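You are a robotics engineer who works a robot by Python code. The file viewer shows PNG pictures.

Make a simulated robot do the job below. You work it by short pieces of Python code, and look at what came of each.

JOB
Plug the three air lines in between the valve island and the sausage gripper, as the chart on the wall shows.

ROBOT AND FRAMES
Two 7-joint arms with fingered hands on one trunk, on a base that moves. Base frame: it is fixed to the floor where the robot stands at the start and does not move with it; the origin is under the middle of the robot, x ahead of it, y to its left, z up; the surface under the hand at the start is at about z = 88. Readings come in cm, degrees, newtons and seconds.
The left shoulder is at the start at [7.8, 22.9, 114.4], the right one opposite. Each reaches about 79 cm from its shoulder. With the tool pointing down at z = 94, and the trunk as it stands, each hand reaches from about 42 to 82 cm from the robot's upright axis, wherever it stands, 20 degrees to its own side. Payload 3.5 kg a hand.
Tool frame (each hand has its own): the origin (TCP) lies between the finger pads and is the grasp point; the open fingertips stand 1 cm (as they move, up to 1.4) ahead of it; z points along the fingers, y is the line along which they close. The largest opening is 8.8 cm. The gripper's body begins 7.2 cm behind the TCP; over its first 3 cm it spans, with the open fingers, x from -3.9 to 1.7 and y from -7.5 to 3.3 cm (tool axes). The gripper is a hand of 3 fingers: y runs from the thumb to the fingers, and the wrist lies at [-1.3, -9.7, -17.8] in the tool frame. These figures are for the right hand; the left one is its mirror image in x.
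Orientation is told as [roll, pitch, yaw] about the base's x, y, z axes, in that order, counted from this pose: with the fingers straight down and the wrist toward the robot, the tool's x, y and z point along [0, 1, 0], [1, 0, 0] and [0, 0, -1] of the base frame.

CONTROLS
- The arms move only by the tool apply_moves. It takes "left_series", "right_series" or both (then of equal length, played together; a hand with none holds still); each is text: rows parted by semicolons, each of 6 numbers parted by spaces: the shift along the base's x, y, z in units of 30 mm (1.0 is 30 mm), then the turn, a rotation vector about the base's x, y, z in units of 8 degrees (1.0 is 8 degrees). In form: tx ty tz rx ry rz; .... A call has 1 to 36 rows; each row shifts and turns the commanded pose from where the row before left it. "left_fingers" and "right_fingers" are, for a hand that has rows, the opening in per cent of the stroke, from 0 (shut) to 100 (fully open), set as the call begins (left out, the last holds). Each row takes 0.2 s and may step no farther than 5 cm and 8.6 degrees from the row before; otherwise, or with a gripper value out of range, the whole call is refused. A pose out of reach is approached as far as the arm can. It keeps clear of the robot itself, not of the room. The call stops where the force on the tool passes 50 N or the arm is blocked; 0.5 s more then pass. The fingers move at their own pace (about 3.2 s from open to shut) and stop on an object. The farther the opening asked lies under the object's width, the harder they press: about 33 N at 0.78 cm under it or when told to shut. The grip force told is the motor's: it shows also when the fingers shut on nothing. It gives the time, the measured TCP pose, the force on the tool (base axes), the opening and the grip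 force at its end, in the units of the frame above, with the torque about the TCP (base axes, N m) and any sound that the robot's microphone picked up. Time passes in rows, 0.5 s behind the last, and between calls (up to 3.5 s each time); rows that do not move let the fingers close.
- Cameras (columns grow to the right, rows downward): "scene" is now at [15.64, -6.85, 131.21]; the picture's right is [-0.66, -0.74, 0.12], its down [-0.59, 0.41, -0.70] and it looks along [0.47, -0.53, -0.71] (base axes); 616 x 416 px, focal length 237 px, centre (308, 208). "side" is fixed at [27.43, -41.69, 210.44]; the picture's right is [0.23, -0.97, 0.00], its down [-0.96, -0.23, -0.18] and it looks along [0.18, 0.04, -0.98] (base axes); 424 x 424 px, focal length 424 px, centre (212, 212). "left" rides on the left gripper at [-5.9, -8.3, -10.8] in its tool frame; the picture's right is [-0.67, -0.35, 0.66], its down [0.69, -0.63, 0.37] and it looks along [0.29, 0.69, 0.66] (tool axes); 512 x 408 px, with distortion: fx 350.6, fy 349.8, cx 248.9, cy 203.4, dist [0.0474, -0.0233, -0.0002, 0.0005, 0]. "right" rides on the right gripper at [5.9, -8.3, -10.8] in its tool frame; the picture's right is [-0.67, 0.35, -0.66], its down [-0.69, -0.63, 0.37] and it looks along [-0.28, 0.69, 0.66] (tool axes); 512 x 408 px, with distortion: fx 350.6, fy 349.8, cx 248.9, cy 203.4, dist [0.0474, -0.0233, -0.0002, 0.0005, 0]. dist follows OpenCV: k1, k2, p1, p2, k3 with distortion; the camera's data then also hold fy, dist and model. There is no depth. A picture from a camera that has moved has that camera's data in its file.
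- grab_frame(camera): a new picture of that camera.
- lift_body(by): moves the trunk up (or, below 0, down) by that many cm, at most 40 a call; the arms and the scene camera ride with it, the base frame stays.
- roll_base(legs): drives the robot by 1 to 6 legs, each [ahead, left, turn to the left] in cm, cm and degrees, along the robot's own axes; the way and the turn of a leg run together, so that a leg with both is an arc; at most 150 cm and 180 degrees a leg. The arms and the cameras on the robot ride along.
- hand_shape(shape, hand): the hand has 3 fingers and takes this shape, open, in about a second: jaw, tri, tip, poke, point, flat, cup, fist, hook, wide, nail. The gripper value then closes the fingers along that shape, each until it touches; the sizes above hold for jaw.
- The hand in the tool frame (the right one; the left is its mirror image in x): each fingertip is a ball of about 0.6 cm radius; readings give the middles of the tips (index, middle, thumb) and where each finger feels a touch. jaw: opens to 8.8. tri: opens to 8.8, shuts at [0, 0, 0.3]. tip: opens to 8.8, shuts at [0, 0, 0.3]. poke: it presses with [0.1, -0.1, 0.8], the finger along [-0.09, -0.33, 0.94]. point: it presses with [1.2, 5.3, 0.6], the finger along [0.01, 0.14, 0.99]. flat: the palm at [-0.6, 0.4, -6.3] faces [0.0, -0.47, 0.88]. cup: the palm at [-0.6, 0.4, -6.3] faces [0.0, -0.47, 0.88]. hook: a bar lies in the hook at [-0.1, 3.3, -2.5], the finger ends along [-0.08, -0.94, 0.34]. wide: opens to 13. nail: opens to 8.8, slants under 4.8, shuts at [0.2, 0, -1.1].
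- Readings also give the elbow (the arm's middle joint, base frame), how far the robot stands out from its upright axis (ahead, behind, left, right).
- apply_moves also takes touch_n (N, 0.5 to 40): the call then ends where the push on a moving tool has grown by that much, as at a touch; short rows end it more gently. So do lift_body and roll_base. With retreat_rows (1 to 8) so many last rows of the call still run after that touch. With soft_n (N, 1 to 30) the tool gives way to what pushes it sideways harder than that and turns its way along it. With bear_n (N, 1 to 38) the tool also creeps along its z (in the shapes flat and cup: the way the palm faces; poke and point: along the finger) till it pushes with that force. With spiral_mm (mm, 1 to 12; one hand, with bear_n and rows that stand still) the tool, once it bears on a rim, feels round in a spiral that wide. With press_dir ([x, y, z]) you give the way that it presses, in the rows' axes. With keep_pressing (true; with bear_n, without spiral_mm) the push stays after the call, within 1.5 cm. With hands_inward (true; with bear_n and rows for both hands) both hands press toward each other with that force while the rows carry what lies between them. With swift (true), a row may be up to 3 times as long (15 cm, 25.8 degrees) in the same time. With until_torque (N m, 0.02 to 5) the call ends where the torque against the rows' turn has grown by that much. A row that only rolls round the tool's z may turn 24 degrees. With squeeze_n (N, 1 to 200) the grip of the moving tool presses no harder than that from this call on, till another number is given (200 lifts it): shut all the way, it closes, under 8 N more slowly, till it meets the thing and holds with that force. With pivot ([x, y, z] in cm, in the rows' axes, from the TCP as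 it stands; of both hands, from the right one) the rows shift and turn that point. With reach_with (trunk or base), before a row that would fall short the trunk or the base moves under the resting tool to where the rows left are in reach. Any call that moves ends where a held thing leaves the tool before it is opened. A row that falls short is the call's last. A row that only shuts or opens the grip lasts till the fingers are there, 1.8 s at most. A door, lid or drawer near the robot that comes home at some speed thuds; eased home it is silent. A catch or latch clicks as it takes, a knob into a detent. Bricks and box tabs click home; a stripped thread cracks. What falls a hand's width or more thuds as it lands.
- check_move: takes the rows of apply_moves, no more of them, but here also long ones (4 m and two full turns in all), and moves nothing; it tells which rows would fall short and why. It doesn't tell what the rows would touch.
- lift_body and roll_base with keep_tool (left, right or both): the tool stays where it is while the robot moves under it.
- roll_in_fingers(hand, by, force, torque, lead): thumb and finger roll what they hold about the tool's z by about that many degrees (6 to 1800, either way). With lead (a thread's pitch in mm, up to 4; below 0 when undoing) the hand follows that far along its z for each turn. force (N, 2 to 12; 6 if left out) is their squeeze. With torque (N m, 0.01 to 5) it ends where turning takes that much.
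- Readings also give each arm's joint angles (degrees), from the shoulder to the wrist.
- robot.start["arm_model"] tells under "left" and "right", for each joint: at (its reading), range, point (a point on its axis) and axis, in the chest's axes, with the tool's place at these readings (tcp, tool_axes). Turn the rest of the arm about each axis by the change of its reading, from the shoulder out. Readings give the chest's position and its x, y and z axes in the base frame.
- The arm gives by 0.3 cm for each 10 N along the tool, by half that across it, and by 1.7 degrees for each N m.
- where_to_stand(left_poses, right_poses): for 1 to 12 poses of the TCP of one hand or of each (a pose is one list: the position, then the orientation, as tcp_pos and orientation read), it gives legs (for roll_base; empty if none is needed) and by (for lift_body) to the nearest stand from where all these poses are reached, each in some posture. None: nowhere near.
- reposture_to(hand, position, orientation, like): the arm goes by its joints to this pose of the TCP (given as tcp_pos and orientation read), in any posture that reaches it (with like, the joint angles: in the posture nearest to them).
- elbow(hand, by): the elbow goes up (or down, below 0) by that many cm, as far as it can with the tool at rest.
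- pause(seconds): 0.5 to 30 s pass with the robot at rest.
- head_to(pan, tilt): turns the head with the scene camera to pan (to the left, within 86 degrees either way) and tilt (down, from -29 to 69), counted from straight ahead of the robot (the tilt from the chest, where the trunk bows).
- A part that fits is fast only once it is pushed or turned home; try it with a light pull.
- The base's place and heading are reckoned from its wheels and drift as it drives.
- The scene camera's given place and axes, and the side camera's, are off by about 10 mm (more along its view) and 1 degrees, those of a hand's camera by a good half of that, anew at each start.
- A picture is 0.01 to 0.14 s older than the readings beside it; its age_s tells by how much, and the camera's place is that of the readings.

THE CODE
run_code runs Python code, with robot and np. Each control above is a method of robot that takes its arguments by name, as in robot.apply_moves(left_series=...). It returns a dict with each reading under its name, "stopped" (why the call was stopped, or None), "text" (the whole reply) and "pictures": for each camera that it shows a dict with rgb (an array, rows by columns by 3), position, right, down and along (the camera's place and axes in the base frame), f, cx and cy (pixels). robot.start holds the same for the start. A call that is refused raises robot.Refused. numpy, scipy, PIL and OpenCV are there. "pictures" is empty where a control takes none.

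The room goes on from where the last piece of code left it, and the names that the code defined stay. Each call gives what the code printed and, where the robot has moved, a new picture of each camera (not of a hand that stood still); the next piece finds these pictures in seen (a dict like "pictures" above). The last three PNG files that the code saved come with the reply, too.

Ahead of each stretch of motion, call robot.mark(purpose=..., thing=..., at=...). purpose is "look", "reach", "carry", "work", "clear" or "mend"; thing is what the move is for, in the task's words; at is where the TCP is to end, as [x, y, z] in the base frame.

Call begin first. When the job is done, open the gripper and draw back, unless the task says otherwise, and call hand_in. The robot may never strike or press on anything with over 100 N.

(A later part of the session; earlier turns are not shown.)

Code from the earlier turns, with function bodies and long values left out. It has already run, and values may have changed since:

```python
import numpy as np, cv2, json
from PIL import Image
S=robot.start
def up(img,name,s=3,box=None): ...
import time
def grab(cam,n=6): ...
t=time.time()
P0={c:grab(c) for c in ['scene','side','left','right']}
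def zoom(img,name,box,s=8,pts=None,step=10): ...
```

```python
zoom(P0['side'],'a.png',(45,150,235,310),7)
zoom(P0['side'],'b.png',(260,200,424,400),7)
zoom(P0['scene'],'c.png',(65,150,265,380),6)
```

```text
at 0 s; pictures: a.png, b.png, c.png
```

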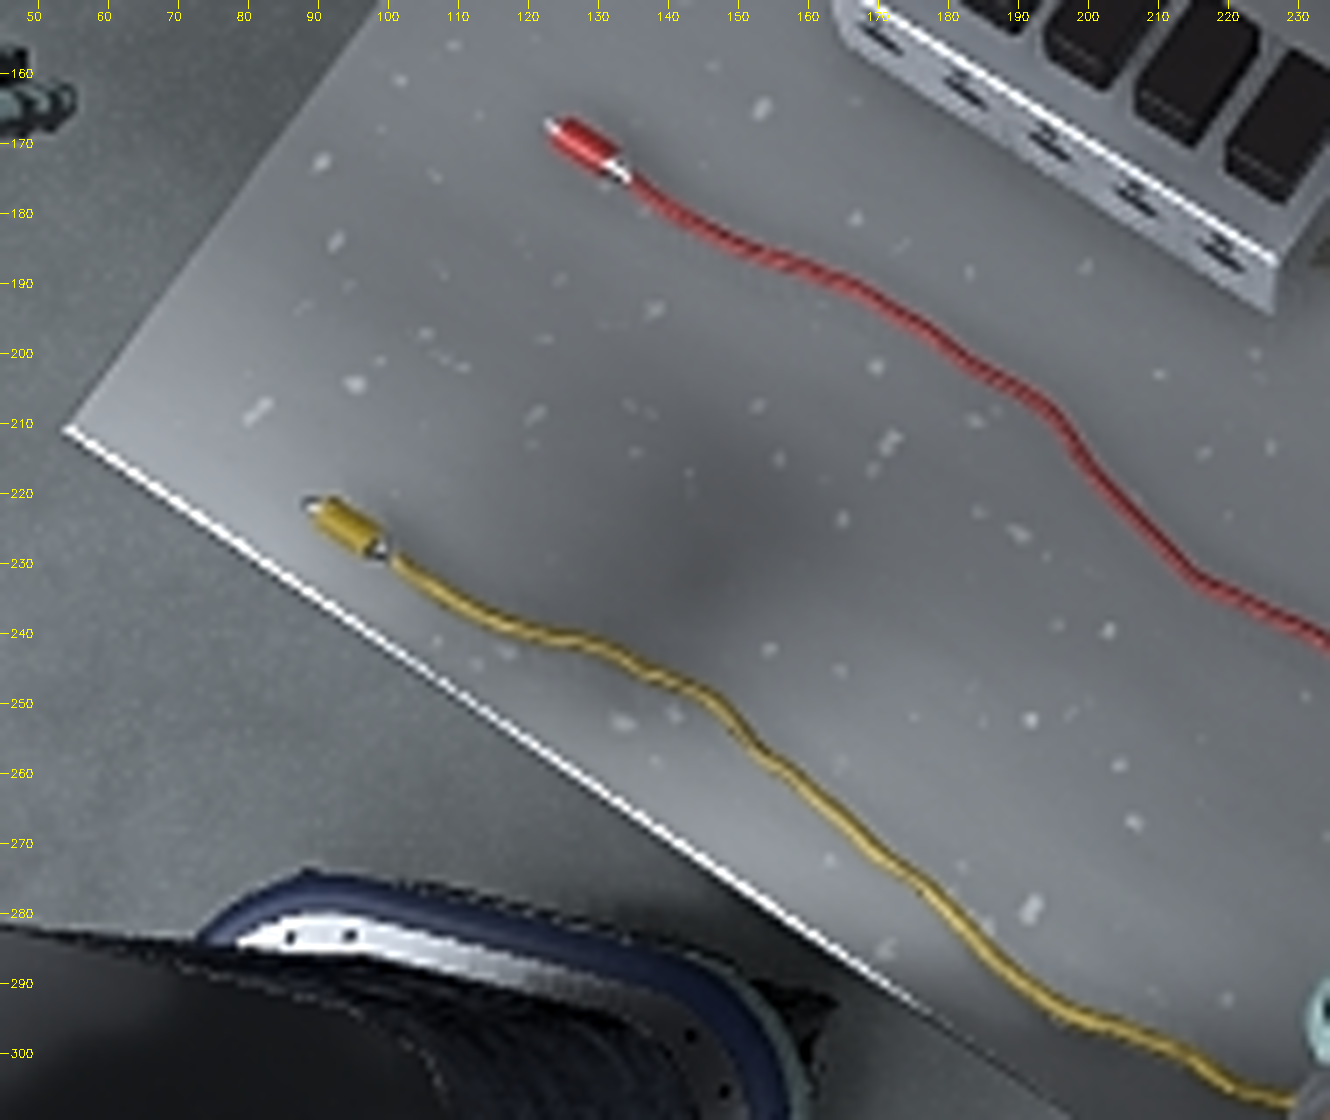

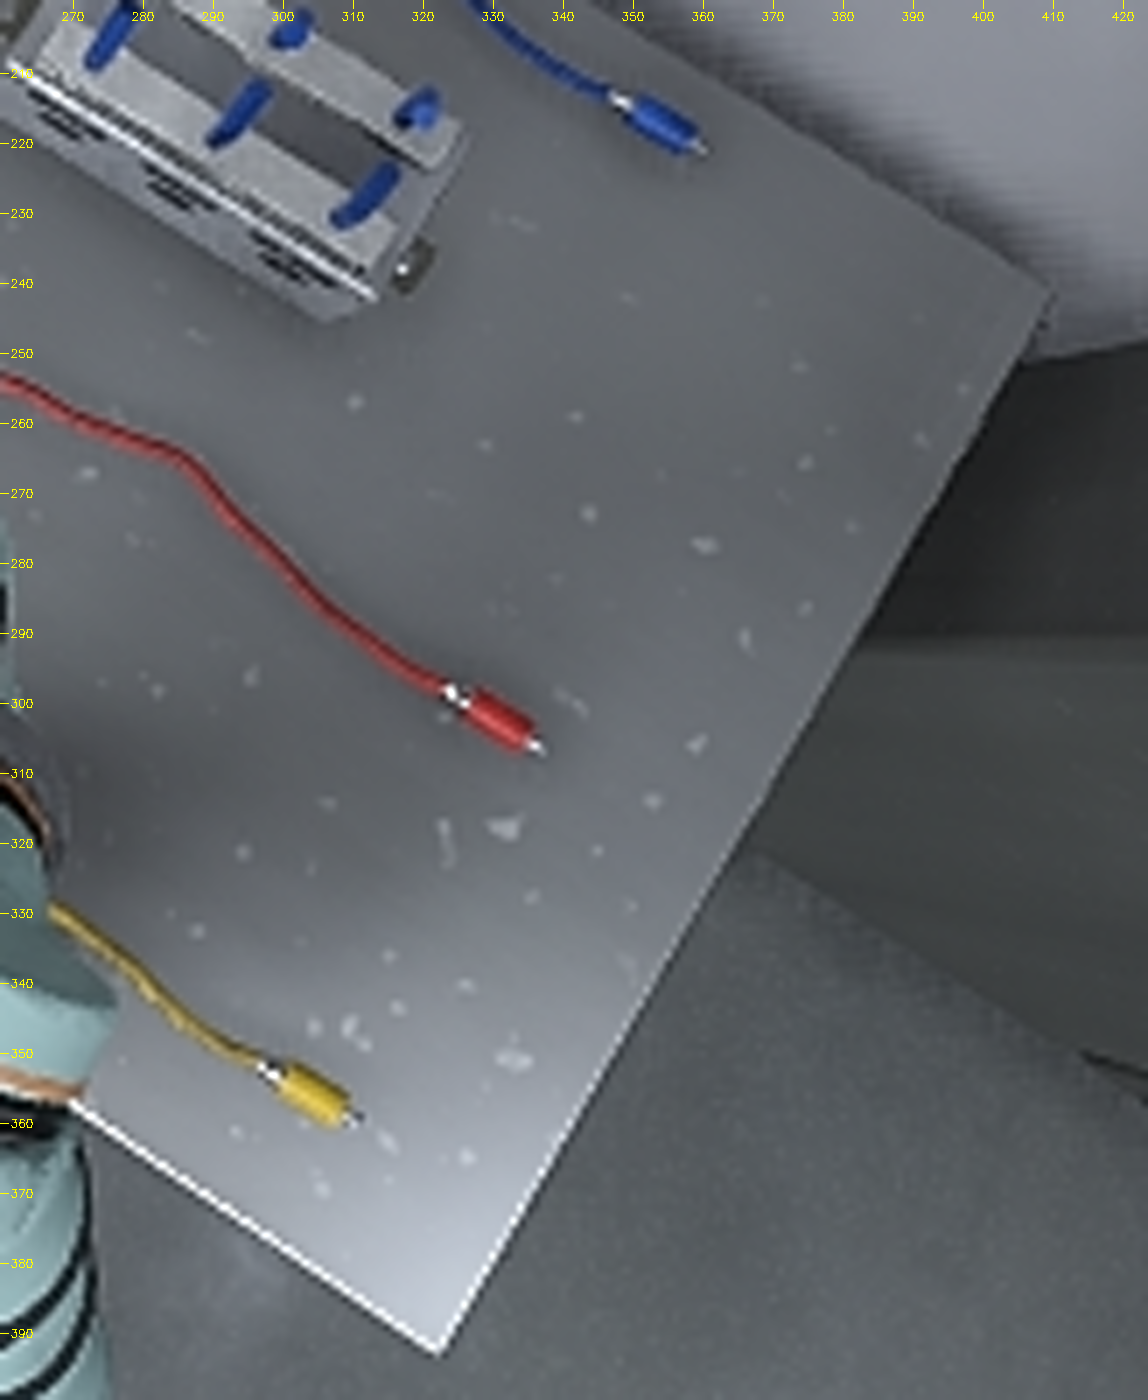

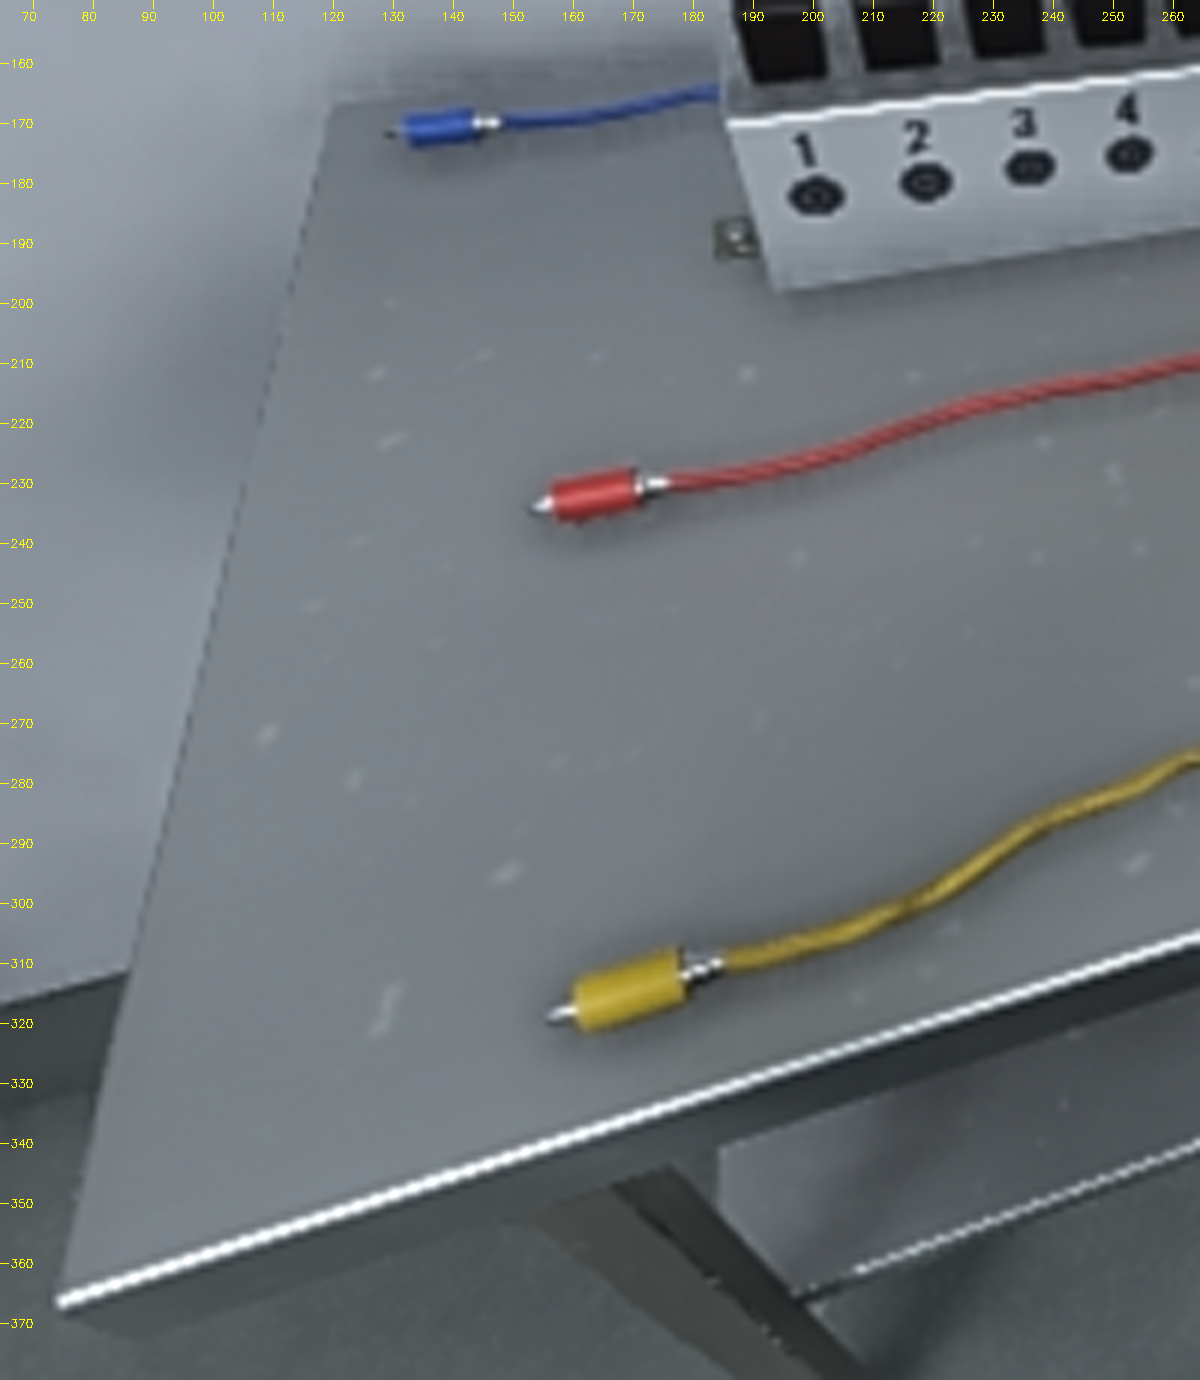

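```python
from scipy.spatial.transform import Rotation as Rot
from scipy.optimize import least_squares
np.set_printoptions(precision=2,suppress=True,linewidth=160)
def blob(img,p,r=7,dark=True):
    g=cv2.cvtColor(img['rgb'],cv2.COLOR_RGB2GRAY).astype(np.float32)
    s=8; x0=max(0,int(p[0])-r);y0=max(0,int(p[1])-r)
    c=cv2.resize(g[y0:y0+2*r+2,x0:x0+2*r+2],None,fx=s,fy=s,interpolation=cv2.INTER_CUBIC)
    if not dark: c=-c
    X,Y=int((p[0]-x0+.5)*s),int((p[1]-y0+.5)*s)
    lo=np.percentile(c[max(0,Y-20):Y+20,max(0,X-20):X+20],20 if dark else 2); hi=np.percentile(c,75 if dark else 50)
    m=(c<(lo+hi)/2).astype(np.uint8)
    cs,_=cv2.findContours(m,cv2.RETR_EXTERNAL,cv2.CHAIN_APPROX_NONE)
    k=max(cs,key=lambda q:cv2.pointPolygonTest(q,(X,Y),True))
    e=cv2.fitEllipse(k)
    return np.array([(e[0][0]+.5)/s+x0-.5,(e[0][1]+.5)/s+y0-.5]),np.array(e[1])/s
def Z(x0,y0,s): return lambda X,Y:(X/s+x0-.5,Y/s+y0-.5)
obs=[]
a=Z(175,110,7)
for n,p in dict(p1=a(182,508),p2=a(310,492),p3=a(431,475),p4=a(547,460),p5=a(659,444),OPEN=a(1047,391),SHUT=a(1158,377),BLOW=a(1264,363)).items():
    q,e=blob(P0['scene'],p,6); print(n,np.array(p),q,e); obs.append(('scene',n,q,.2))
for n,p in dict(vTL=a(78,425),vTR=a(722,351),vBL=a(135,620),vBR=a(718,530),gTL=a(988,320),gTR=a(1350,276),gBL=a(961,493),gBR=a(1296,440),sV1=a(90,556),sG1=a(903,440)).items(): obs.append(('scene',n,np.array(p),.6))
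a=Z(65,150,6)
for n,p in dict(tFL=a(57,1303),tBL=a(332,105),bL=a(439,129),rL=a(595,494),yL=a(630,990),d1=a(507,872),d2=a(267,735),d3=a(353,778),d4=a(747,373),d5=a(914,376),d6=a(386,1010),d7=a(1136,862)).items(): obs.append(('scene',n,np.array(p),.5))
a=Z(60,0,3)
for n,p in dict(rR=a(1066,554),yR=a(1191,666),tFR=a(1303,697),cBL=a(398,272),cBR=a(850,266),c5=a(636,18)).items(): obs.append(('scene',n,np.array(p),.7))
a=Z(20,0,7)
for n,p in dict(p1=a(206,394),p2=a(314,573),p3=a(422,748),p4=a(529,921),p5=a(633,1094)).items():
    q,e=blob(P0['right'],p,10); print(n,np.array(p),q,e); obs.append(('right',n,q,.2))
for n,p in dict(vTL=a(203,160),vTR=a(780,1112),vBL=a(88,440),vBR=a(608,1288),sV2=a(789,1277)).items(): obs.append(('right',n,np.array(p),.7))
a=Z(130,190,8)
for n,p in dict(OPEN=a(303,487),SHUT=a(445,723),BLOW=a(587,961)).items():
    q,e=blob(P0['right'],p,9); print(n,np.array(p),q,e); obs.append(('right',n,q,.2))
for n,p in dict(gTL=a(328,270),gTR=a(803,1070),gBL=a(100,425),gBR=a(535,1137),sG1=a(226,270),bR=a(1115,1013)).items(): obs.append(('right',n,np.array(p),.7))
a=Z(0,0,3)
for n,p in dict(cBL=a(590,10),cBR=a(998,708),c5=a(1069,117)).items(): obs.append(('right',n,np.array(p),.8))
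a=Z(310,0,6)
for n,p in dict(p1=a(829,729),p2=a(1037,619)).items():
    q,e=blob(P0['left'],p,12); print(n,np.array(p),q,e); obs.append(('left',n,q,.2))
for n,p in dict(vTL=a(657,697),vBL=a(781,884),sV1=a(661,793),bL=a(168,769),rL=a(660,1327),tBL=a(25,772),d4=a(797,1050),d5=a(1126,981)).items(): obs.append(('left',n,np.array(p),.6))
a=Z(380,280,8)
for n,p in dict(d1=a(520,361),d6=a(420,622),yL=a(935,668),d3=a(145,153)).items(): obs.append(('left',n,np.array(p),.6))
a=Z(140,80,6)
for n,p in dict(vTL=a(133,397),vTR=a(526,645),vBR=a(521,690),gTL=a(726,773),gTR=a(1043,975),gBR=a(998,995),gBL=a(706,808),sV2=a(583,637),sG1=a(722,726),bL=a(94,103),bR=a(1286,828),c5=a(890,93),cBR=a(1285,560)).items(): obs.append(('side',n,np.array(p),.5))
a=Z(45,150,7)
for n,p in dict(rL=a(584,146),yL=a(346,526),tFL=a(64,428),d1=a(355,384),d6=a(259,411),d2=a(322,162),d3=a(336,241),d4=a(762,107),d5=a(856,218),d7=a(1031,908)).items(): obs.append(('side',n,np.array(p),.4))
a=Z(260,200,7)
for n,p in dict(rR=a(501,722),yR=a(313,1095),tFR=a(440,1355),tBR=a(1056,290)).items(): obs.append(('side',n,np.array(p),.4))
obs.append(('side','tBL',np.array([151,80.]),.7))
CAL={c:np.zeros(6) for c in P0}
def campose(img,cal):
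    R=np.array([img['right'],img['down'],img['along']]).T
    u,_,vt=np.linalg.svd(R);R=u@vt
    return np.array(img['position'])+R@cal[:3], R@Rot.from_rotvec(np.radians(cal[3:])).as_matrix()
def projRt(img,t,R,X):
    c=(np.atleast_2d(X)-t)@R
    x=c[:,0]/c[:,2];y=c[:,1]/c[:,2]
    if 'dist' in img:
        k1,k2,p1,p2,k3=img['dist'];r2=x*x+y*y;f=1+k1*r2+k2*r2*r2
        x,y=x*f+2*p1*x*y+p2*(r2+2*x*x),y*f+p1*(r2+2*y*y)+2*p2*x*y
    o=np.stack([img['f']*x+img['cx']-.5,img.get('fy',img['f'])*y+img['cy']-.5],1)
    return o[0] if np.ndim(X)==1 else o
def proj(img,cal,X):
    t,R=campose(img,cal); return projRt(img,t,R,X)
def nray(img,p):
    K=np.array([[img['f'],0,img['cx']-.5],[0,img.get('fy',img['f']),img['cy']-.5],[0,0,1]])
    q=cv2.undistortPoints(np.array([[p]],float),K,np.array(img.get('dist',np.zeros(5))))[0,0]
    d=np.array([q[0],q[1],1]);return d/np.linalg.norm(d)
def ray(img,cal,p):
    t,R=campose(img,cal); return t,R@nray(img,p)
def onz(img,cal,p,z):
    t,d=ray(img,cal,p);return t+d*(z-t[2])/d[2]
def tri(rs):
    A=sum(np.eye(3)-np.outer(d,d) for t,d in rs);b=sum((np.eye(3)-np.outer(d,d))@t for t,d in rs)
    return np.linalg.solve(A,b)
names=sorted({o[1] for o in obs})
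X0=[]
for n in names:
    oo=[o for o in obs if o[1]==n]
    X0.append(tri([ray(P0[o[0]],CAL[o[0]],o[2]) for o in oo]) if len(oo)>1 else onz(P0[oo[0][0]],CAL[oo[0][0]],oo[0][2],88))
cams=list(P0)
flat=[n for n in names if n[0] in 'td' or n in('vBL','vBR','gBL','gBR')]
def res(v):
    cal={c:v[6*i:6*i+6] for i,c in enumerate(cams)};X=dict(zip(names,v[25:].reshape(-1,3)));r=[]
    for c,n,p,s in obs: r+=list((proj(P0[c],cal[c],X[n])-p)/s)
    for c in cams:
        k=1 if c in('scene','side') else .55
        r+=list(cal[c]/(k*np.array([.6,.6,1,.6,.6,.6])))
    r+=[(X[n][2]-v[24])/.05 for n in flat]
    return np.array(r)
sol=least_squares(res,np.r_[np.zeros(24),88,np.ravel(X0)],loss='soft_l1')
v=sol.x;CAL={c:v[6*i:6*i+6].copy() for i,c in enumerate(cams)};W=dict(zip(names,v[25:].reshape(-1,3)))
print(CAL,'table',v[24],'sd',np.sqrt(np.diag(np.linalg.inv(sol.jac.T@sol.jac)))[:28])
for n in names: print(n,W[n],[ (c[:2],np.round(np.linalg.norm(proj(P0[c],CAL[c],W[n])-p),1)) for c,m,p,s in obs if m==n])
```

```text
p1 [200.5  182.07] [200.63 182.22] [6.23 9.04]
p2 [218.79 179.79] [218.87 179.93] [6.34 8.41]
p3 [236.07 177.36] [236.23 177.49] [5.65 8.27]
p4 [252.64 175.21] [252.8  175.31] [5.73 7.77]
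p5 [268.64 172.93] [268.63 173.2 ] [5.69 7.53]
OPEN [324.07 165.36] [324.29 165.61] [4.65 6.84]
SHUT [339.93 163.36] [340.14 163.55] [4.32 6.92]
BLOW [355.07 161.36] [355.22 161.5 ] [4.08 6.78]
p1 [48.93 55.79] [48.97 55.93] [ 6.92 15.62]
p2 [64.36 81.36] [64.55 81.4 ] [ 7.13 15.14]
p3 [ 79.79 106.36] [ 79.87 106.43] [ 7.25 14.71]
p4 [ 95.07 131.07] [ 95.07 131.29] [ 7.38 14.26]
p5 [109.93 155.79] [110.12 155.92] [ 7.37 13.92]
OPEN [167.38 250.38] [167.39 250.44] [ 7.45 13.24]
SHUT [185.12 279.88] [185.16 280.04] [ 7.41 13.2 ]
BLOW [202.88 309.62] [202.82 309.65] [ 7.44 13.14]
p1 [447.67 121.  ] [447.82 121.04] [ 8.99 18.38]
p2 [482.33 102.67] [482.51 102.63] [ 9.46 20.35]
{'scene': array([ 1.03, -0.04, -0.37, -0.02, -0.34, -0.2 ]), 'side': array([ 0.08, -0.37, -0.44,  0.04,  0.14,  0.25]), 'left': array([-0.03, -0.05, -0.49,  0.12, -0.06,  0.32]), 'right': array([-0.34, -0.07,  0.85,  0.07, -0.17,  0.04])} table 86.5151575624008 sd [0.45 0.41 0.45 0.26 0.24 0.2  0.45 0.55 0.86 0.28 0.23 0.25 0.28 0.29 0.58 0.28 0.25 0.3  0.38 0.29 0.56 0.26 0.28 0.21 0.9  0.64 0.59 0.86]
BLOW [ 48.08 -62.84  91.6 ] [('sc', np.float64(0.0)), ('ri', np.float64(0.0))]
OPEN [ 51.72 -52.88  91.62] [('sc', np.float64(0.0)), ('ri', np.float64(0.0))]
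SHUT [ 49.91 -57.86  91.6 ] [('sc', np.float64(0.0)), ('ri', np.float64(0.0))]
bL [ 82.11 -11.09  87.18] [('sc', np.float64(0.2)), ('le', np.float64(0.3)), ('si', np.float64(0.1))]
bR [ 58.33 -78.04  87.31] [('ri', np.float64(0.1)), ('si', np.float64(0.1))]
c5 [ 72.64 -48.49 124.69] [('sc', np.float64(0.2)), ('ri', np.float64(0.3)), ('si', np.float64(0.1))]
cBL [ 79.97 -29.44 106.6 ] [('sc', np.float64(0.3)), ('ri', np.float64(0.3))]
cBR [ 64.99 -70.37 106.6 ] [('sc', np.float64(0.5)), ('ri', np.float64(0.4)), ('si', np.float64(0.1))]
d1 [44.85 -2.14 86.52] [('sc', np.float64(0.1)), ('le', np.float64(0.1)), ('si', np.float64(0.1))]
d2 [53.94  2.01 86.51] [('sc', np.float64(0.1)), ('si', np.float64(0.1))]
d3 [50.72  0.42 86.52] [('sc', np.float64(0.3)), ('le', np.float64(0.2)), ('si', np.float64(0.0))]
d4 [ 60.68 -15.97  86.51] [('sc', np.float64(0.0)), ('le', np.float64(0.1)), ('si', np.float64(0.1))]
d5 [ 56.78 -21.21  86.52] [('sc', np.float64(0.1)), ('le', np.float64(0.1)), ('si', np.float64(0.1))]
d6 [42.75  1.62 86.51] [('sc', np.float64(0.1)), ('le', np.float64(0.2)), ('si', np.float64(0.3))]
d7 [ 27.49 -24.78  86.5 ] [('sc', np.float64(50.1)), ('si', np.float64(37.9))]
gBL [ 52.94 -49.99  86.52] [('sc', np.float64(0.5)), ('ri', np.float64(0.4)), ('si', np.float64(0.1))]
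gBR [ 47.13 -66.    86.52] [('sc', np.float64(0.5)), ('ri', np.float64(0.2)), ('si', np.float64(0.4))]
gTL [ 53.03 -49.91  95.5 ] [('sc', np.float64(0.2)), ('ri', np.float64(0.2)), ('si', np.float64(0.3))]
gTR [ 47.11 -65.91  95.54] [('sc', np.float64(0.3)), ('ri', np.float64(0.2)), ('si', np.float64(0.2))]
p1 [ 63.42 -21.12  91.58] [('sc', np.float64(0.1)), ('ri', np.float64(0.0)), ('le', np.float64(0.1))]
p2 [ 61.94 -25.16  91.57] [('sc', np.float64(0.1)), ('ri', np.float64(0.0)), ('le', np.float64(0.1))]
p3 [ 60.43 -29.17  91.61] [('sc', np.float64(0.0)), ('ri', np.float64(0.0))]
p4 [ 58.96 -33.18  91.61] [('sc', np.float64(0.0)), ('ri', np.float64(0.0))]
p5 [ 57.49 -37.19  91.6 ] [('sc', np.float64(0.0)), ('ri', np.float64(0.0))]
rL [57.01 -9.14 87.4 ] [('sc', np.float64(0.0)), ('le', np.float64(0.2)), ('si', np.float64(0.1))]
rR [ 32.48 -75.75  87.55] [('sc', np.float64(0.3)), ('si', np.float64(0.1))]
sG1 [ 57.1  -49.9   87.14] [('sc', np.float64(0.6)), ('ri', np.float64(0.5)), ('si', np.float64(0.2))]
sV1 [ 69.11 -19.01  86.29] [('sc', np.float64(0.1)), ('le', np.float64(0.1))]
sV2 [ 59.97 -42.19  87.09] [('ri', np.float64(0.2)), ('si', np.float64(0.2))]
tBL [87.56 -7.96 86.51] [('sc', np.float64(0.5)), ('le', np.float64(0.2)), ('si', np.float64(0.7))]
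tBR [ 55.42 -95.68  86.52] [('si', np.float64(0.0))]
tFL [40.12  9.4  86.51] [('sc', np.float64(0.1)), ('si', np.float64(0.1))]
tFR [  7.91 -78.01  86.51] [('sc', np.float64(0.2)), ('si', np.float64(0.1))]
vBL [ 64.43 -18.81  86.52] [('sc', np.float64(0.4)), ('ri', np.float64(0.2)), ('le', np.float64(0.1))]
vBR [ 56.76 -39.63  86.52] [('sc', np.float64(0.5)), ('ri', np.float64(0.3)), ('si', np.float64(0.2))]
vTL [ 64.42 -18.81  95.51] [('sc', np.float64(0.3)), ('ri', np.float64(0.3)), ('le', np.float64(0.2)), ('si', np.float64(0.4))]
vTR [ 56.8  -39.58  95.48] [('sc', np.float64(0.1)), ('ri', np.float64(0.0)), ('si', np.float64(0.0))]
yL [38.76 -3.75 87.31] [('sc', np.float64(0.2)), ('le', np.float64(0.4)), ('si', np.float64(0.2))]
yR [ 16.48 -71.02  87.59] [('sc', np.float64(0.2)), ('si', np.float64(0.1))]
at 0 s; pictures: none, as the robot has not moved
```

```python
obs=[o for o in obs if not(o[1]=='d7' and o[0]=='scene')]
sol=least_squares(res,v,loss='soft_l1')
v=sol.x;CAL={c:v[6*i:6*i+6].copy() for i,c in enumerate(cams)};W=dict(zip(names,v[25:].reshape(-1,3)))
d=W['p1']-W['BLOW'];YAW=np.degrees(np.arctan2(d[1],d[0]))-90;print(YAW,v[24],CAL)
def Rz(a): return Rot.from_euler('z',a,degrees=True).as_matrix()
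RT=Rz(YAW)
T=lambda p:RT.T@np.array(p,float)
B=lambda p:RT@np.array(p,float)
for n in names:
    if n[0]!='d': print(n,T(W[n]))
print('feet',T(onz(P0['scene'],CAL['scene'],(207.7,389.3),0)),T(onz(P0['scene'],CAL['scene'],(370,322.7),0)))
print('wall floor',T(onz(P0['scene'],CAL['scene'],(65,335),0)),T(onz(P0['side'],CAL['side'],(115,125),0)))
for z in(15,25,35): print('base',z,onz(P0['side'],CAL['side'],(90,274),z),onz(P0['side'],CAL['side'],(143,286),z),onz(P0['side'],CAL['side'],(160,310),z))
for z in(70,80,90,100): print('trunk',z,onz(P0['side'],CAL['side'],(40,281),z),onz(P0['side'],CAL['side'],(70,285),z))
R0=np.array([[0,1,0],[1,0,0],[0,0,-1.]]).T
def Rtool(o): return Rot.from_euler('xyz',o,degrees=True).as_matrix()@R0
def ori(R): return Rot.from_matrix(R@R0.T).as_euler('xyz',degrees=True)
def pose(p,yaw,dz=0): return [float(x) for x in list(np.array(p)+[0,0,dz])+[0,0,YAW+yaw]]
n_=B([1,0,0])
LP=[pose(W[k],0,1) for k in('bL','rL','yL')]+[pose(W[k]-2*n_,-90,1) for k in('p4','p3','p1')]
RP=[pose(W[k],0,1) for k in('bR','rR','yR')]+[pose(W[k]-2*n_,90,1) for k in('OPEN','BLOW','SHUT')]
print(robot.where_to_stand(left_poses=LP,right_poses=RP))
for i in range(3): print(robot.where_to_stand(left_poses=LP[i::3],right_poses=RP[i::3]))
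```

```text
-20.133134826710616 86.74808197151758 {'scene': array([ 0.92,  0.06, -0.31,  0.2 , -0.21, -0.14]), 'side': array([ 0.06, -0.35, -0.39,  0.05,  0.18,  0.2 ]), 'left': array([-0.03, -0.06, -0.52,  0.2 , -0.01,  0.23]), 'right': array([-0.26, -0.08,  0.78,  0.1 , -0.13, -0.01])}
BLOW [ 66.78 -42.47  91.79]
OPEN [ 66.77 -31.88  91.8 ]
SHUT [ 66.78 -37.18  91.78]
bL [80.82 17.67 87.41]
bR [ 81.61 -53.19  87.56]
c5 [ 84.81 -20.55 124.85]
cBL [ 85.12  -0.2  106.79]
cBR [ 85.18 -43.7  106.83]
gBL [ 66.9  -28.76  86.75]
gBR [ 66.97 -45.77  86.76]
gTL [ 66.97 -28.65  95.66]
gTR [ 66.92 -45.68  95.73]
p1 [66.78  1.9  91.77]
p2 [66.78 -2.39 91.76]
p3 [66.77 -6.66 91.79]
p4 [ 66.77 -10.92  91.77]
p5 [ 66.78 -15.19  91.77]
rL [56.65 10.9  87.59]
rR [ 56.61 -59.96  87.73]
sG1 [ 70.78 -27.24  87.35]
sV1 [71.37  5.81 86.53]
sV2 [ 70.8  -19.04  87.32]
tBL [84.85 22.47 86.74]
tBR [ 84.96 -70.72  86.75]
tFL [34.49 22.4  86.75]
tFR [ 34.35 -70.5   86.74]
vBL [66.92  4.4  86.75]
vBR [ 66.91 -17.74  86.75]
vTL [66.92  4.41 95.69]
vTR [ 66.95 -17.67  95.65]
yL [37.72  9.69 87.51]
yR [ 39.99 -61.06  87.67]
feet [41.9  17.82  0.  ] [ 41.9  -65.64   0.  ]
wall floor [84.93 75.73  0.  ] [84.7  59.75  0.  ]
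base 15 [22.82 13.74 15.  ] [ 23.13 -11.23  15.  ] [ 14.59 -21.42  15.  ]
base 25 [23.07 10.91 25.  ] [ 23.36 -12.79  25.  ] [ 15.26 -22.46  25.  ]
base 35 [23.32  8.08 35.  ] [ 23.6  -14.34  35.  ] [ 15.93 -23.49  35.  ]
trunk 70 [18.27 13.49 70.  ] [19.27  3.55 70.  ]
trunk 80 [18.94  9.57 80.  ] [19.87  0.34 80.  ]
trunk 90 [19.61  5.66 90.  ] [20.47 -2.87 90.  ]
trunk 100 [ 20.28   1.74 100.  ] [ 21.07  -6.08 100.  ]
{'stopped': None, 'text': 'legs: None\nby: None', 'legs': None, 'by': None, 'pictures': {}}
{'stopped': None, 'text': 'legs: [[15.0, -22.5, 0.0], [0.0, 0.0, -15.0]]\nby: 0.0', 'legs': [[15.0, -22.5, 0.0], [0.0, 0.0, -15.0]], 'by': 0.0, 'pictures': {}}
{'stopped': None, 'text': 'legs: [[15.0, -22.5, 0.0]]\nby: 0.0', 'legs': [[15.0, -22.5, 0.0]], 'by': 0.0, 'pictures': {}}
{'stopped': None, 'text': 'legs: [[15.0, -15.0, 0.0], [0.0, 0.0, -15.0]]\nby: 20.0', 'legs': [[15.0, -15.0, 0.0], [0.0, 0.0, -15.0]], 'by': 20.0, 'pictures': {}}
at 0 s; pictures: scene, side
```

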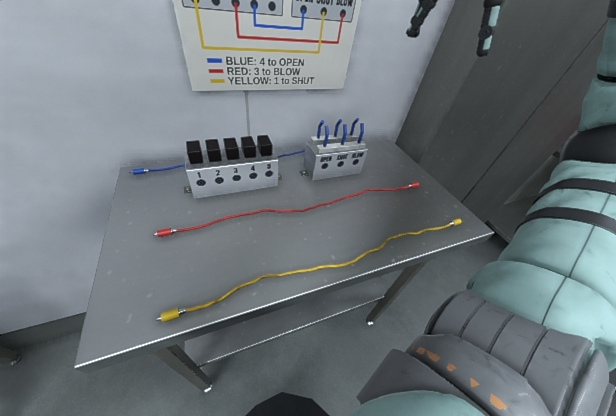

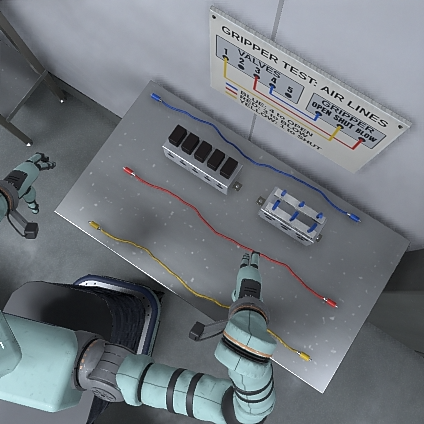

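```python
AM=S['arm_model']
def rod(a,t):
    K=np.array([[0,-a[2],a[1]],[a[2],0,-a[0]],[-a[1],a[0],0]]);return np.eye(3)+np.sin(t)*K+(1-np.cos(t))*K@K
AMn={h:{k:np.array(AM[h][k],float) for k in('at','range','point','axis','tcp','tool_axes')} for h in AM}
for h in AMn: AMn[h]['axis']/=np.linalg.norm(AMn[h]['axis'],axis=1)[:,None]
def fk(h,q):
    m=AMn[h];R=np.eye(3);t=np.zeros(3);P=[];A=[]
    for i in range(7):
        p=R@m['point'][i]+t;a=R@m['axis'][i];P.append(p);A.append(a)
        Q=rod(a,np.radians(q[i]-m['at'][i]));R=Q@R;t=Q@(t-p)+p
    return R@m['tcp']+t,R@m['tool_axes'].T,np.array(P),np.array(A)
def ik(h,p,R,q0,it=80,marg=2):
    q=np.array(q0,float);lo,hi=AMn[h]['range'].T
    for k in range(it):
        t,Q,P,A=fk(h,q);e=np.r_[p-t,20*Rot.from_matrix(R@Q.T).as_rotvec()]
        if np.linalg.norm(e)<.02:break
        J=np.r_[np.cross(A,t-P).T,20*A.T];w=np.ones(7)
        for _ in range(2):
            Jw=J*w;dq=np.degrees(Jw.T@np.linalg.solve(Jw@Jw.T+1.*np.eye(6),e))
            bad=((q<=lo+marg+1e-6)&(dq<0))|((q>=hi-marg-1e-6)&(dq>0))
            if not bad.any():break
            w[bad]=0
        dq*=min(1,20/(np.abs(dq).max()+1e-9));q=np.clip(q+dq,lo+marg,hi-marg)
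    return q,np.linalg.norm(e)
C0=np.array(S['chest position']);CA0=np.array(S['chest axes']).T
def chest_at(u,v_,head=0,dz=0):
    R=Rz(YAW+head);return B([u,v_,0])+R@(C0+[0,0,dz]),R@CA0
rng=np.random.default_rng(0)
def sols(h,ps,ch,n=30):
    c,A=ch;p=A.T@(np.array(ps[:3])-c);R=A.T@Rtool(ps[3:]);lo,hi=AMn[h]['range'].T;out=[]
    for i in range(n):
        q,e=ik(h,p,R,rng.uniform(lo,hi)*.8+.1*(lo+hi),50)
        if e<.05: out.append((min((q-lo).min(),(hi-q).min()),q,T(A@fk(h,q)[2][3]+c)))
    return sorted(out,key=lambda x:-x[0])
t=time.time()
for st in[(12,-21,0,0),(12,-21,0,10)]:
  print(st)
  ch=chest_at(*st)
  for h,PP in(('left',LP),('right',RP)):
    for ps in PP:
        o=sols(h,ps,ch,25);print(h,T(ps[:3]),len(o),[(round(x[0]),np.round(x[1]),np.round(x[2])) for x in o[:1]])
print(time.time()-t)
```

```text
(12, -21, 0, 0)
left [80.82 17.67 88.41] 16 [(58, array([ 63.,  53., -32.,  60.,  78., -72.,  31.]), array([ 43.,  21., 103.]))]
left [56.65 10.9  88.59] 16 [(13, array([  19.,   38.,    9.,  131.,   78., -124.,   65.]), array([27., 21., 88.]))]
left [37.72  9.69 88.51] 0 []
left [ 64.77 -10.92  92.77] 18 [(54, array([ 81.,  55., -62.,  90., -91.,  75., 114.]), array([ 46.,  19., 110.]))]
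left [64.77 -6.66 92.79] 19 [(54, array([  68.,   53.,  -42.,   90., -106.,   92.,  106.]), array([ 44.,  20., 105.]))]
left [64.78  1.9  92.77] 16 [(57, array([  63.,   63.,  -40.,   87., -100.,   95.,   93.]), array([ 41.,  24., 106.]))]
right [ 81.61 -53.19  88.56] 14 [(62, array([ 60.,  39., -14.,  64.,  62., -86.,  37.]), array([ 44., -58.,  99.]))]
right [ 56.61 -59.96  88.73] 21 [(24, array([-34., 120.,  19., 120.,  65., -33.,  76.]), array([ 26., -72., 123.]))]
right [ 39.99 -61.06  88.67] 0 []
right [ 64.77 -31.88  92.8 ] 19 [(55, array([  70.,   49.,  -44.,   89., -108.,   91.,  111.]), array([ 45., -60., 105.]))]
right [ 64.78 -42.47  92.79] 18 [(56, array([ 84.,  71., -75.,  88., -73.,  74.,  95.]), array([ 41., -66., 114.]))]
right [ 64.78 -37.18  92.78] 21 [(54, array([ 75.,  61., -57.,  90., -90.,  81., 105.]), array([ 43., -64., 109.]))]
(12, -21, 0, 10)
left [80.82 17.67 88.41] 18 [(48, array([ 72.,  55., -75.,  50.,  93., -40.,  26.]), array([ 44.,  20., 116.]))]
left [56.65 10.9  88.59] 12 [(21, array([ 10.,  55., -11., 123.,  56., -83.,  62.]), array([ 23.,  27., 103.]))]
left [37.72  9.69 88.51] 0 []
left [ 64.77 -10.92  92.77] 20 [(59, array([ 69.,  49., -61.,  85., -97.,  70., 110.]), array([ 45.,  18., 113.]))]
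left [64.77 -6.66 92.79] 22 [(58, array([ 79.,  58., -80.,  86., -76.,  59., 103.]), array([ 45.,  20., 119.]))]
left [64.78  1.9  92.77] 18 [(62, array([ 57.,  58., -46.,  82., -99.,  84.,  90.]), array([ 40.,  24., 112.]))]
right [ 81.61 -53.19  88.56] 19 [(53, array([ 73.,  51., -73.,  55.,  81., -45.,  41.]), array([ 45., -61., 115.]))]
right [ 56.61 -59.96  88.73] 22 [(27, array([  4.,  53.,   3., 117.,  63., -79.,  45.]), array([ 20., -69., 103.]))]
right [ 39.99 -61.06  88.67] 21 [(7, array([-58.,  92.,  18., 137.,  19., -36.,  90.]), array([ 13., -75., 126.]))]
right [ 64.77 -31.88  92.8 ] 19 [(59, array([ 78.,  53., -76.,  85., -82.,  60., 109.]), array([ 46., -61., 118.]))]
right [ 64.78 -42.47  92.79] 21 [(61, array([  57.,   56.,  -45.,   83., -101.,   85.,   92.]), array([ 40., -65., 112.]))]
right [ 64.78 -37.18  92.78] 17 [(59, array([ 62.,  53., -52.,  85., -99.,  78., 101.]), array([ 42., -63., 112.]))]
4.67045521736145
at 0 s; pictures: none, as the robot has not moved
```

```python
for st in[(3,-21,0,0),(6,-21,0,0),(9,-21,0,0),(6,-21,0,8)]:
  print(st)
  ch=chest_at(*st)
  for h,PP in(('left',LP),('right',RP)):
    for ps in PP:
        o=[x for x in sols(h,ps,ch,60) if x[1][5]<0];print(h,T(ps[:3]),len(o),[(round(x[0]),np.round(x[1]),np.round(x[2])) for x in o[:1]])
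```

```text
(3, -21, 0, 0)
left [80.82 17.67 88.41] 0 []
left [56.65 10.9  88.59] 33 [(33, array([  32.,   38.,    3.,  111.,   70., -115.,   56.]), array([24., 20., 90.]))]
left [37.72  9.69 88.51] 0 []
left [ 64.77 -10.92  92.77] 30 [(47, array([  74.,   24.,  -16.,   55.,  111., -117.,  -22.]), array([ 40.,   7., 102.]))]
left [64.77 -6.66 92.79] 19 [(42, array([  72.,   27.,  -14.,   55.,  114., -122.,  -22.]), array([ 39.,   9., 102.]))]
left [64.78  1.9  92.77] 27 [(39, array([  72.,   38.,  -19.,   51.,  125., -122.,  -30.]), array([ 38.,  14., 104.]))]
right [ 81.61 -53.19  88.56] 0 []
right [ 56.61 -59.96  88.73] 30 [(39, array([  29.,   48.,    7.,  105.,   75., -104.,   47.]), array([ 22., -66.,  93.]))]
right [ 39.99 -61.06  88.67] 33 [(12, array([-52.,  95.,  42., 132.,  68., -48.,  64.]), array([  7., -75., 117.]))]
right [ 64.77 -31.88  92.8 ] 26 [(49, array([  75.,   27.,  -22.,   55.,  115., -114.,  -23.]), array([ 40., -50., 103.]))]
right [ 64.78 -42.47  92.79] 28 [(38, array([  71.,   34.,  -12.,   53.,  120., -126.,  -26.]), array([ 38., -55., 103.]))]
right [ 64.78 -37.18  92.78] 13 [(32, array([  78.,   41.,  -43.,   56.,  132., -102.,  -33.]), array([ 39., -56., 107.]))]
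(6, -21, 0, 0)
left [80.82 17.67 88.41] 0 []
left [56.65 10.9  88.59] 35 [(26, array([  28.,   43.,    2.,  118.,   74., -113.,   61.]), array([25., 22., 91.]))]
left [37.72  9.69 88.51] 0 []
left [ 64.77 -10.92  92.77] 29 [(47, array([  69.,   29.,  -22.,   68.,  117., -114.,  -15.]), array([ 41.,  10., 101.]))]
left [64.77 -6.66 92.79] 25 [(43, array([  68.,   34.,  -21.,   69.,  121., -116.,  -18.]), array([ 41.,  13., 101.]))]
left [64.78  1.9  92.77] 27 [(35, array([  64.,   38.,  -11.,   65.,  126., -129.,  -19.]), array([ 39.,  15., 100.]))]
right [ 81.61 -53.19  88.56] 31 [(24, array([  94.,   40., -106.,   26.,  132.,  -46.,   14.]), array([ 44., -53., 111.]))]
right [ 56.61 -59.96  88.73] 28 [(32, array([ 22.,  59.,   3., 112.,  79., -94.,  52.]), array([ 22., -70.,  96.]))]
right [ 39.99 -61.06  88.67] 25 [(7, array([-59.,  89.,  47., 137.,  67., -49.,  62.]), array([  6., -74., 116.]))]
right [ 64.77 -31.88  92.8 ] 20 [(47, array([  69.,   29.,  -20.,   68.,  117., -116.,  -15.]), array([ 41., -52., 100.]))]
right [ 64.78 -42.47  92.79] 21 [(36, array([  66.,   42.,  -21.,   66.,  128., -119.,  -23.]), array([ 39., -59., 102.]))]
right [ 64.78 -37.18  92.78] 19 [(32, array([  65.,   27.,   -6.,   68.,  117., -132.,  -12.]), array([ 40., -52.,  99.]))]
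(9, -21, 0, 0)
left [80.82 17.67 88.41] 30 [(43, array([ 83.,  56., -77.,  45., 104., -51.,  22.]), array([ 43.,  19., 111.]))]
left [56.65 10.9  88.59] 25 [(20, array([  23.,   57.,   -4.,  124.,   76., -103.,   68.]), array([25., 27., 96.]))]
left [37.72  9.69 88.51] 0 []
left [ 64.77 -10.92  92.77] 30 [(45, array([  66.,   34.,  -26.,   79.,  119., -111.,  -11.]), array([ 43.,  13., 100.]))]
left [64.77 -6.66 92.79] 27 [(40, array([  61.,   32.,  -14.,   79.,  121., -124.,   -8.]), array([42., 13., 98.]))]
left [64.78  1.9  92.77] 19 [(30, array([  63.,   52.,  -29.,   77.,  134., -109.,  -25.]), array([ 40.,  21., 103.]))]
right [ 81.61 -53.19  88.56] 26 [(49, array([ 88.,  53., -84.,  51.,  99., -50.,  35.]), array([ 44., -59., 112.]))]
right [ 56.61 -59.96  88.73] 34 [(26, array([ 14.,  76.,  -3., 118.,  79., -78.,  57.]), array([ 21., -74., 104.]))]
right [ 39.99 -61.06  88.67] 14 [(2, array([-61.,  82.,  48., 142.,  67., -50.,  59.]), array([  5., -74., 115.]))]
right [ 64.77 -31.88  92.8 ] 23 [(44, array([  66.,   36.,  -27.,   79.,  120., -109.,  -12.]), array([ 43., -56., 100.]))]
right [ 64.78 -42.47  92.79] 16 [(36, array([  59.,   40.,  -12.,   77.,  128., -126.,  -13.]), array([ 41., -59.,  99.]))]
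right [ 64.78 -37.18  92.78] 15 [(37, array([  65.,   46.,  -31.,   79.,  127., -105.,  -19.]), array([ 42., -60., 102.]))]
(6, -21, 0, 8)
left [80.82 17.67 88.41] 0 []
left [56.65 10.9  88.59] 29 [(31, array([  20.,   34.,    1.,  113.,   58., -100.,   48.]), array([22., 19., 95.]))]
left [37.72  9.69 88.51] 0 []
left [ 64.77 -10.92  92.77] 14 [(45, array([ 69.,  35., -42.,  65., 119., -91., -32.]), array([ 41.,  12., 109.]))]
left [64.77 -6.66 92.79] 30 [(50, array([  62.,   33.,  -26.,   65.,  114., -105.,  -30.]), array([ 39.,  13., 106.]))]
left [64.78  1.9  92.77] 22 [(46, array([  58.,   35.,  -13.,   61.,  117., -118.,  -33.]), array([ 38.,  15., 105.]))]
right [ 81.61 -53.19  88.56] 0 []
right [ 56.61 -59.96  88.73] 27 [(37, array([ 17.,  49.,   2., 107.,  66., -86.,  42.]), array([ 20., -67.,  99.]))]
right [ 39.99 -61.06  88.67] 24 [(12, array([-54., 105.,  21., 131.,  27., -35.,  96.]), array([ 13., -74., 126.]))]
right [ 64.77 -31.88  92.8 ] 22 [(47, array([ 67.,  34., -38.,  65., 117., -94., -31.]), array([ 40., -54., 108.]))]
right [ 64.78 -42.47  92.79] 19 [(47, array([  59.,   36.,  -18.,   62.,  117., -114.,  -33.]), array([ 38., -57., 106.]))]
right [ 64.78 -37.18  92.78] 24 [(47, array([  62.,   35.,  -27.,   65.,  117., -104.,  -32.]), array([ 39., -56., 106.]))]
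at 0 s; pictures: none, as the robot has not moved
```

```python
def tips(r,h): return np.array(r[h+'_tcp_pos'])+np.array(r[h+'_fingertips'])@Rtool(r[h+'_orientation']).T
def side_by_side(ims,name):
    H=max(i.shape[0] for i in ims)
    Image.fromarray(np.hstack([np.pad(i,((0,H-i.shape[0]),(0,4),(0,0))) for i in ims])).save(name)
side_by_side([zoom(P0['right'],None,(250,160,340,250),7,proj(P0['right'],CAL['right'],tips(S,'right'))),zoom(P0['left'],None,(180,160,270,250),7,proj(P0['left'],CAL['left'],tips(S,'left'))),zoom(P0['left'],None,(300,350,360,408),7,proj(P0['left'],CAL['left'],tips(S,'left')))],'a.png')
print(proj(P0['right'],np.zeros(6),tips(S,'right')),proj(P0['left'],np.zeros(6),tips(S,'left')))
al=np.r_[tips(S,'left'),tips(S,'right')]
side_by_side([zoom(P0['side'],None,(10,140,70,230),7,proj(P0['side'],CAL['side'],al)),zoom(P0['side'],None,(220,240,280,320),7,proj(P0['side'],CAL['side'],al)),zoom(P0['scene'],None,(395,0,510,70),7,proj(P0['scene'],CAL['scene'],al[3:]))],'b.png')
pp=[onz(P0['scene'],CAL['scene'],p,z) for p in[(282,392),(311,398)] for z in(60,70,80,90)];print(np.array(pp))
side_by_side([zoom(P0['side'],None,(0,260,180,370),5,proj(P0['side'],CAL['side'],np.array(pp))),zoom(P0['scene'],None,(230,370,350,416),5)],'c.png')
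a=Z(310,0,6)
for p in[(570,1362),(604,1350),(716,1305),(766,1288)]: print('red',T(onz(P0['left'],CAL['left'],a(*p),87.55)))
a=Z(380,280,8)
for p in[(768,706),(830,694),(1040,645)]: print('yel',T(onz(P0['left'],CAL['left'],a(*p),87.55)))
a=Z(65,150,6)
for p in[(545,1018),(577,1007),(683,974),(722,964)]: print('yel',T(onz(P0['scene'],CAL['scene'],a(*p),87.55)))
```

```text
[[265.72 187.8 ]
 [283.   207.98]
 [182.53 384.05]] [[232.92 191.82]
 [215.68 210.45]
 [315.88 393.26]]
[[ 19.81 -14.93  60.  ]
 [ 19.12 -13.86  70.  ]
 [ 18.43 -12.8   80.  ]
 [ 17.73 -11.74  90.  ]
 [ 14.41 -19.47  60.  ]
 [ 14.47 -17.77  70.  ]
 [ 14.53 -16.08  80.  ]
 [ 14.6  -14.38  90.  ]]
red [56.68 13.06 87.55]
red [56.64 12.24 87.55]
red [56.65  9.61 87.55]
red [56.58  8.5  87.55]
yel [37.64 11.8  87.55]
yel [37.66 11.   87.55]
yel [37.8   8.35 87.55]
yel [37.61 11.83 87.55]
yel [37.66 11.04 87.55]
yel [37.7   8.36 87.55]
yel [37.66  7.34 87.55]
at 0 s; pictures: a.png, b.png, c.png
```

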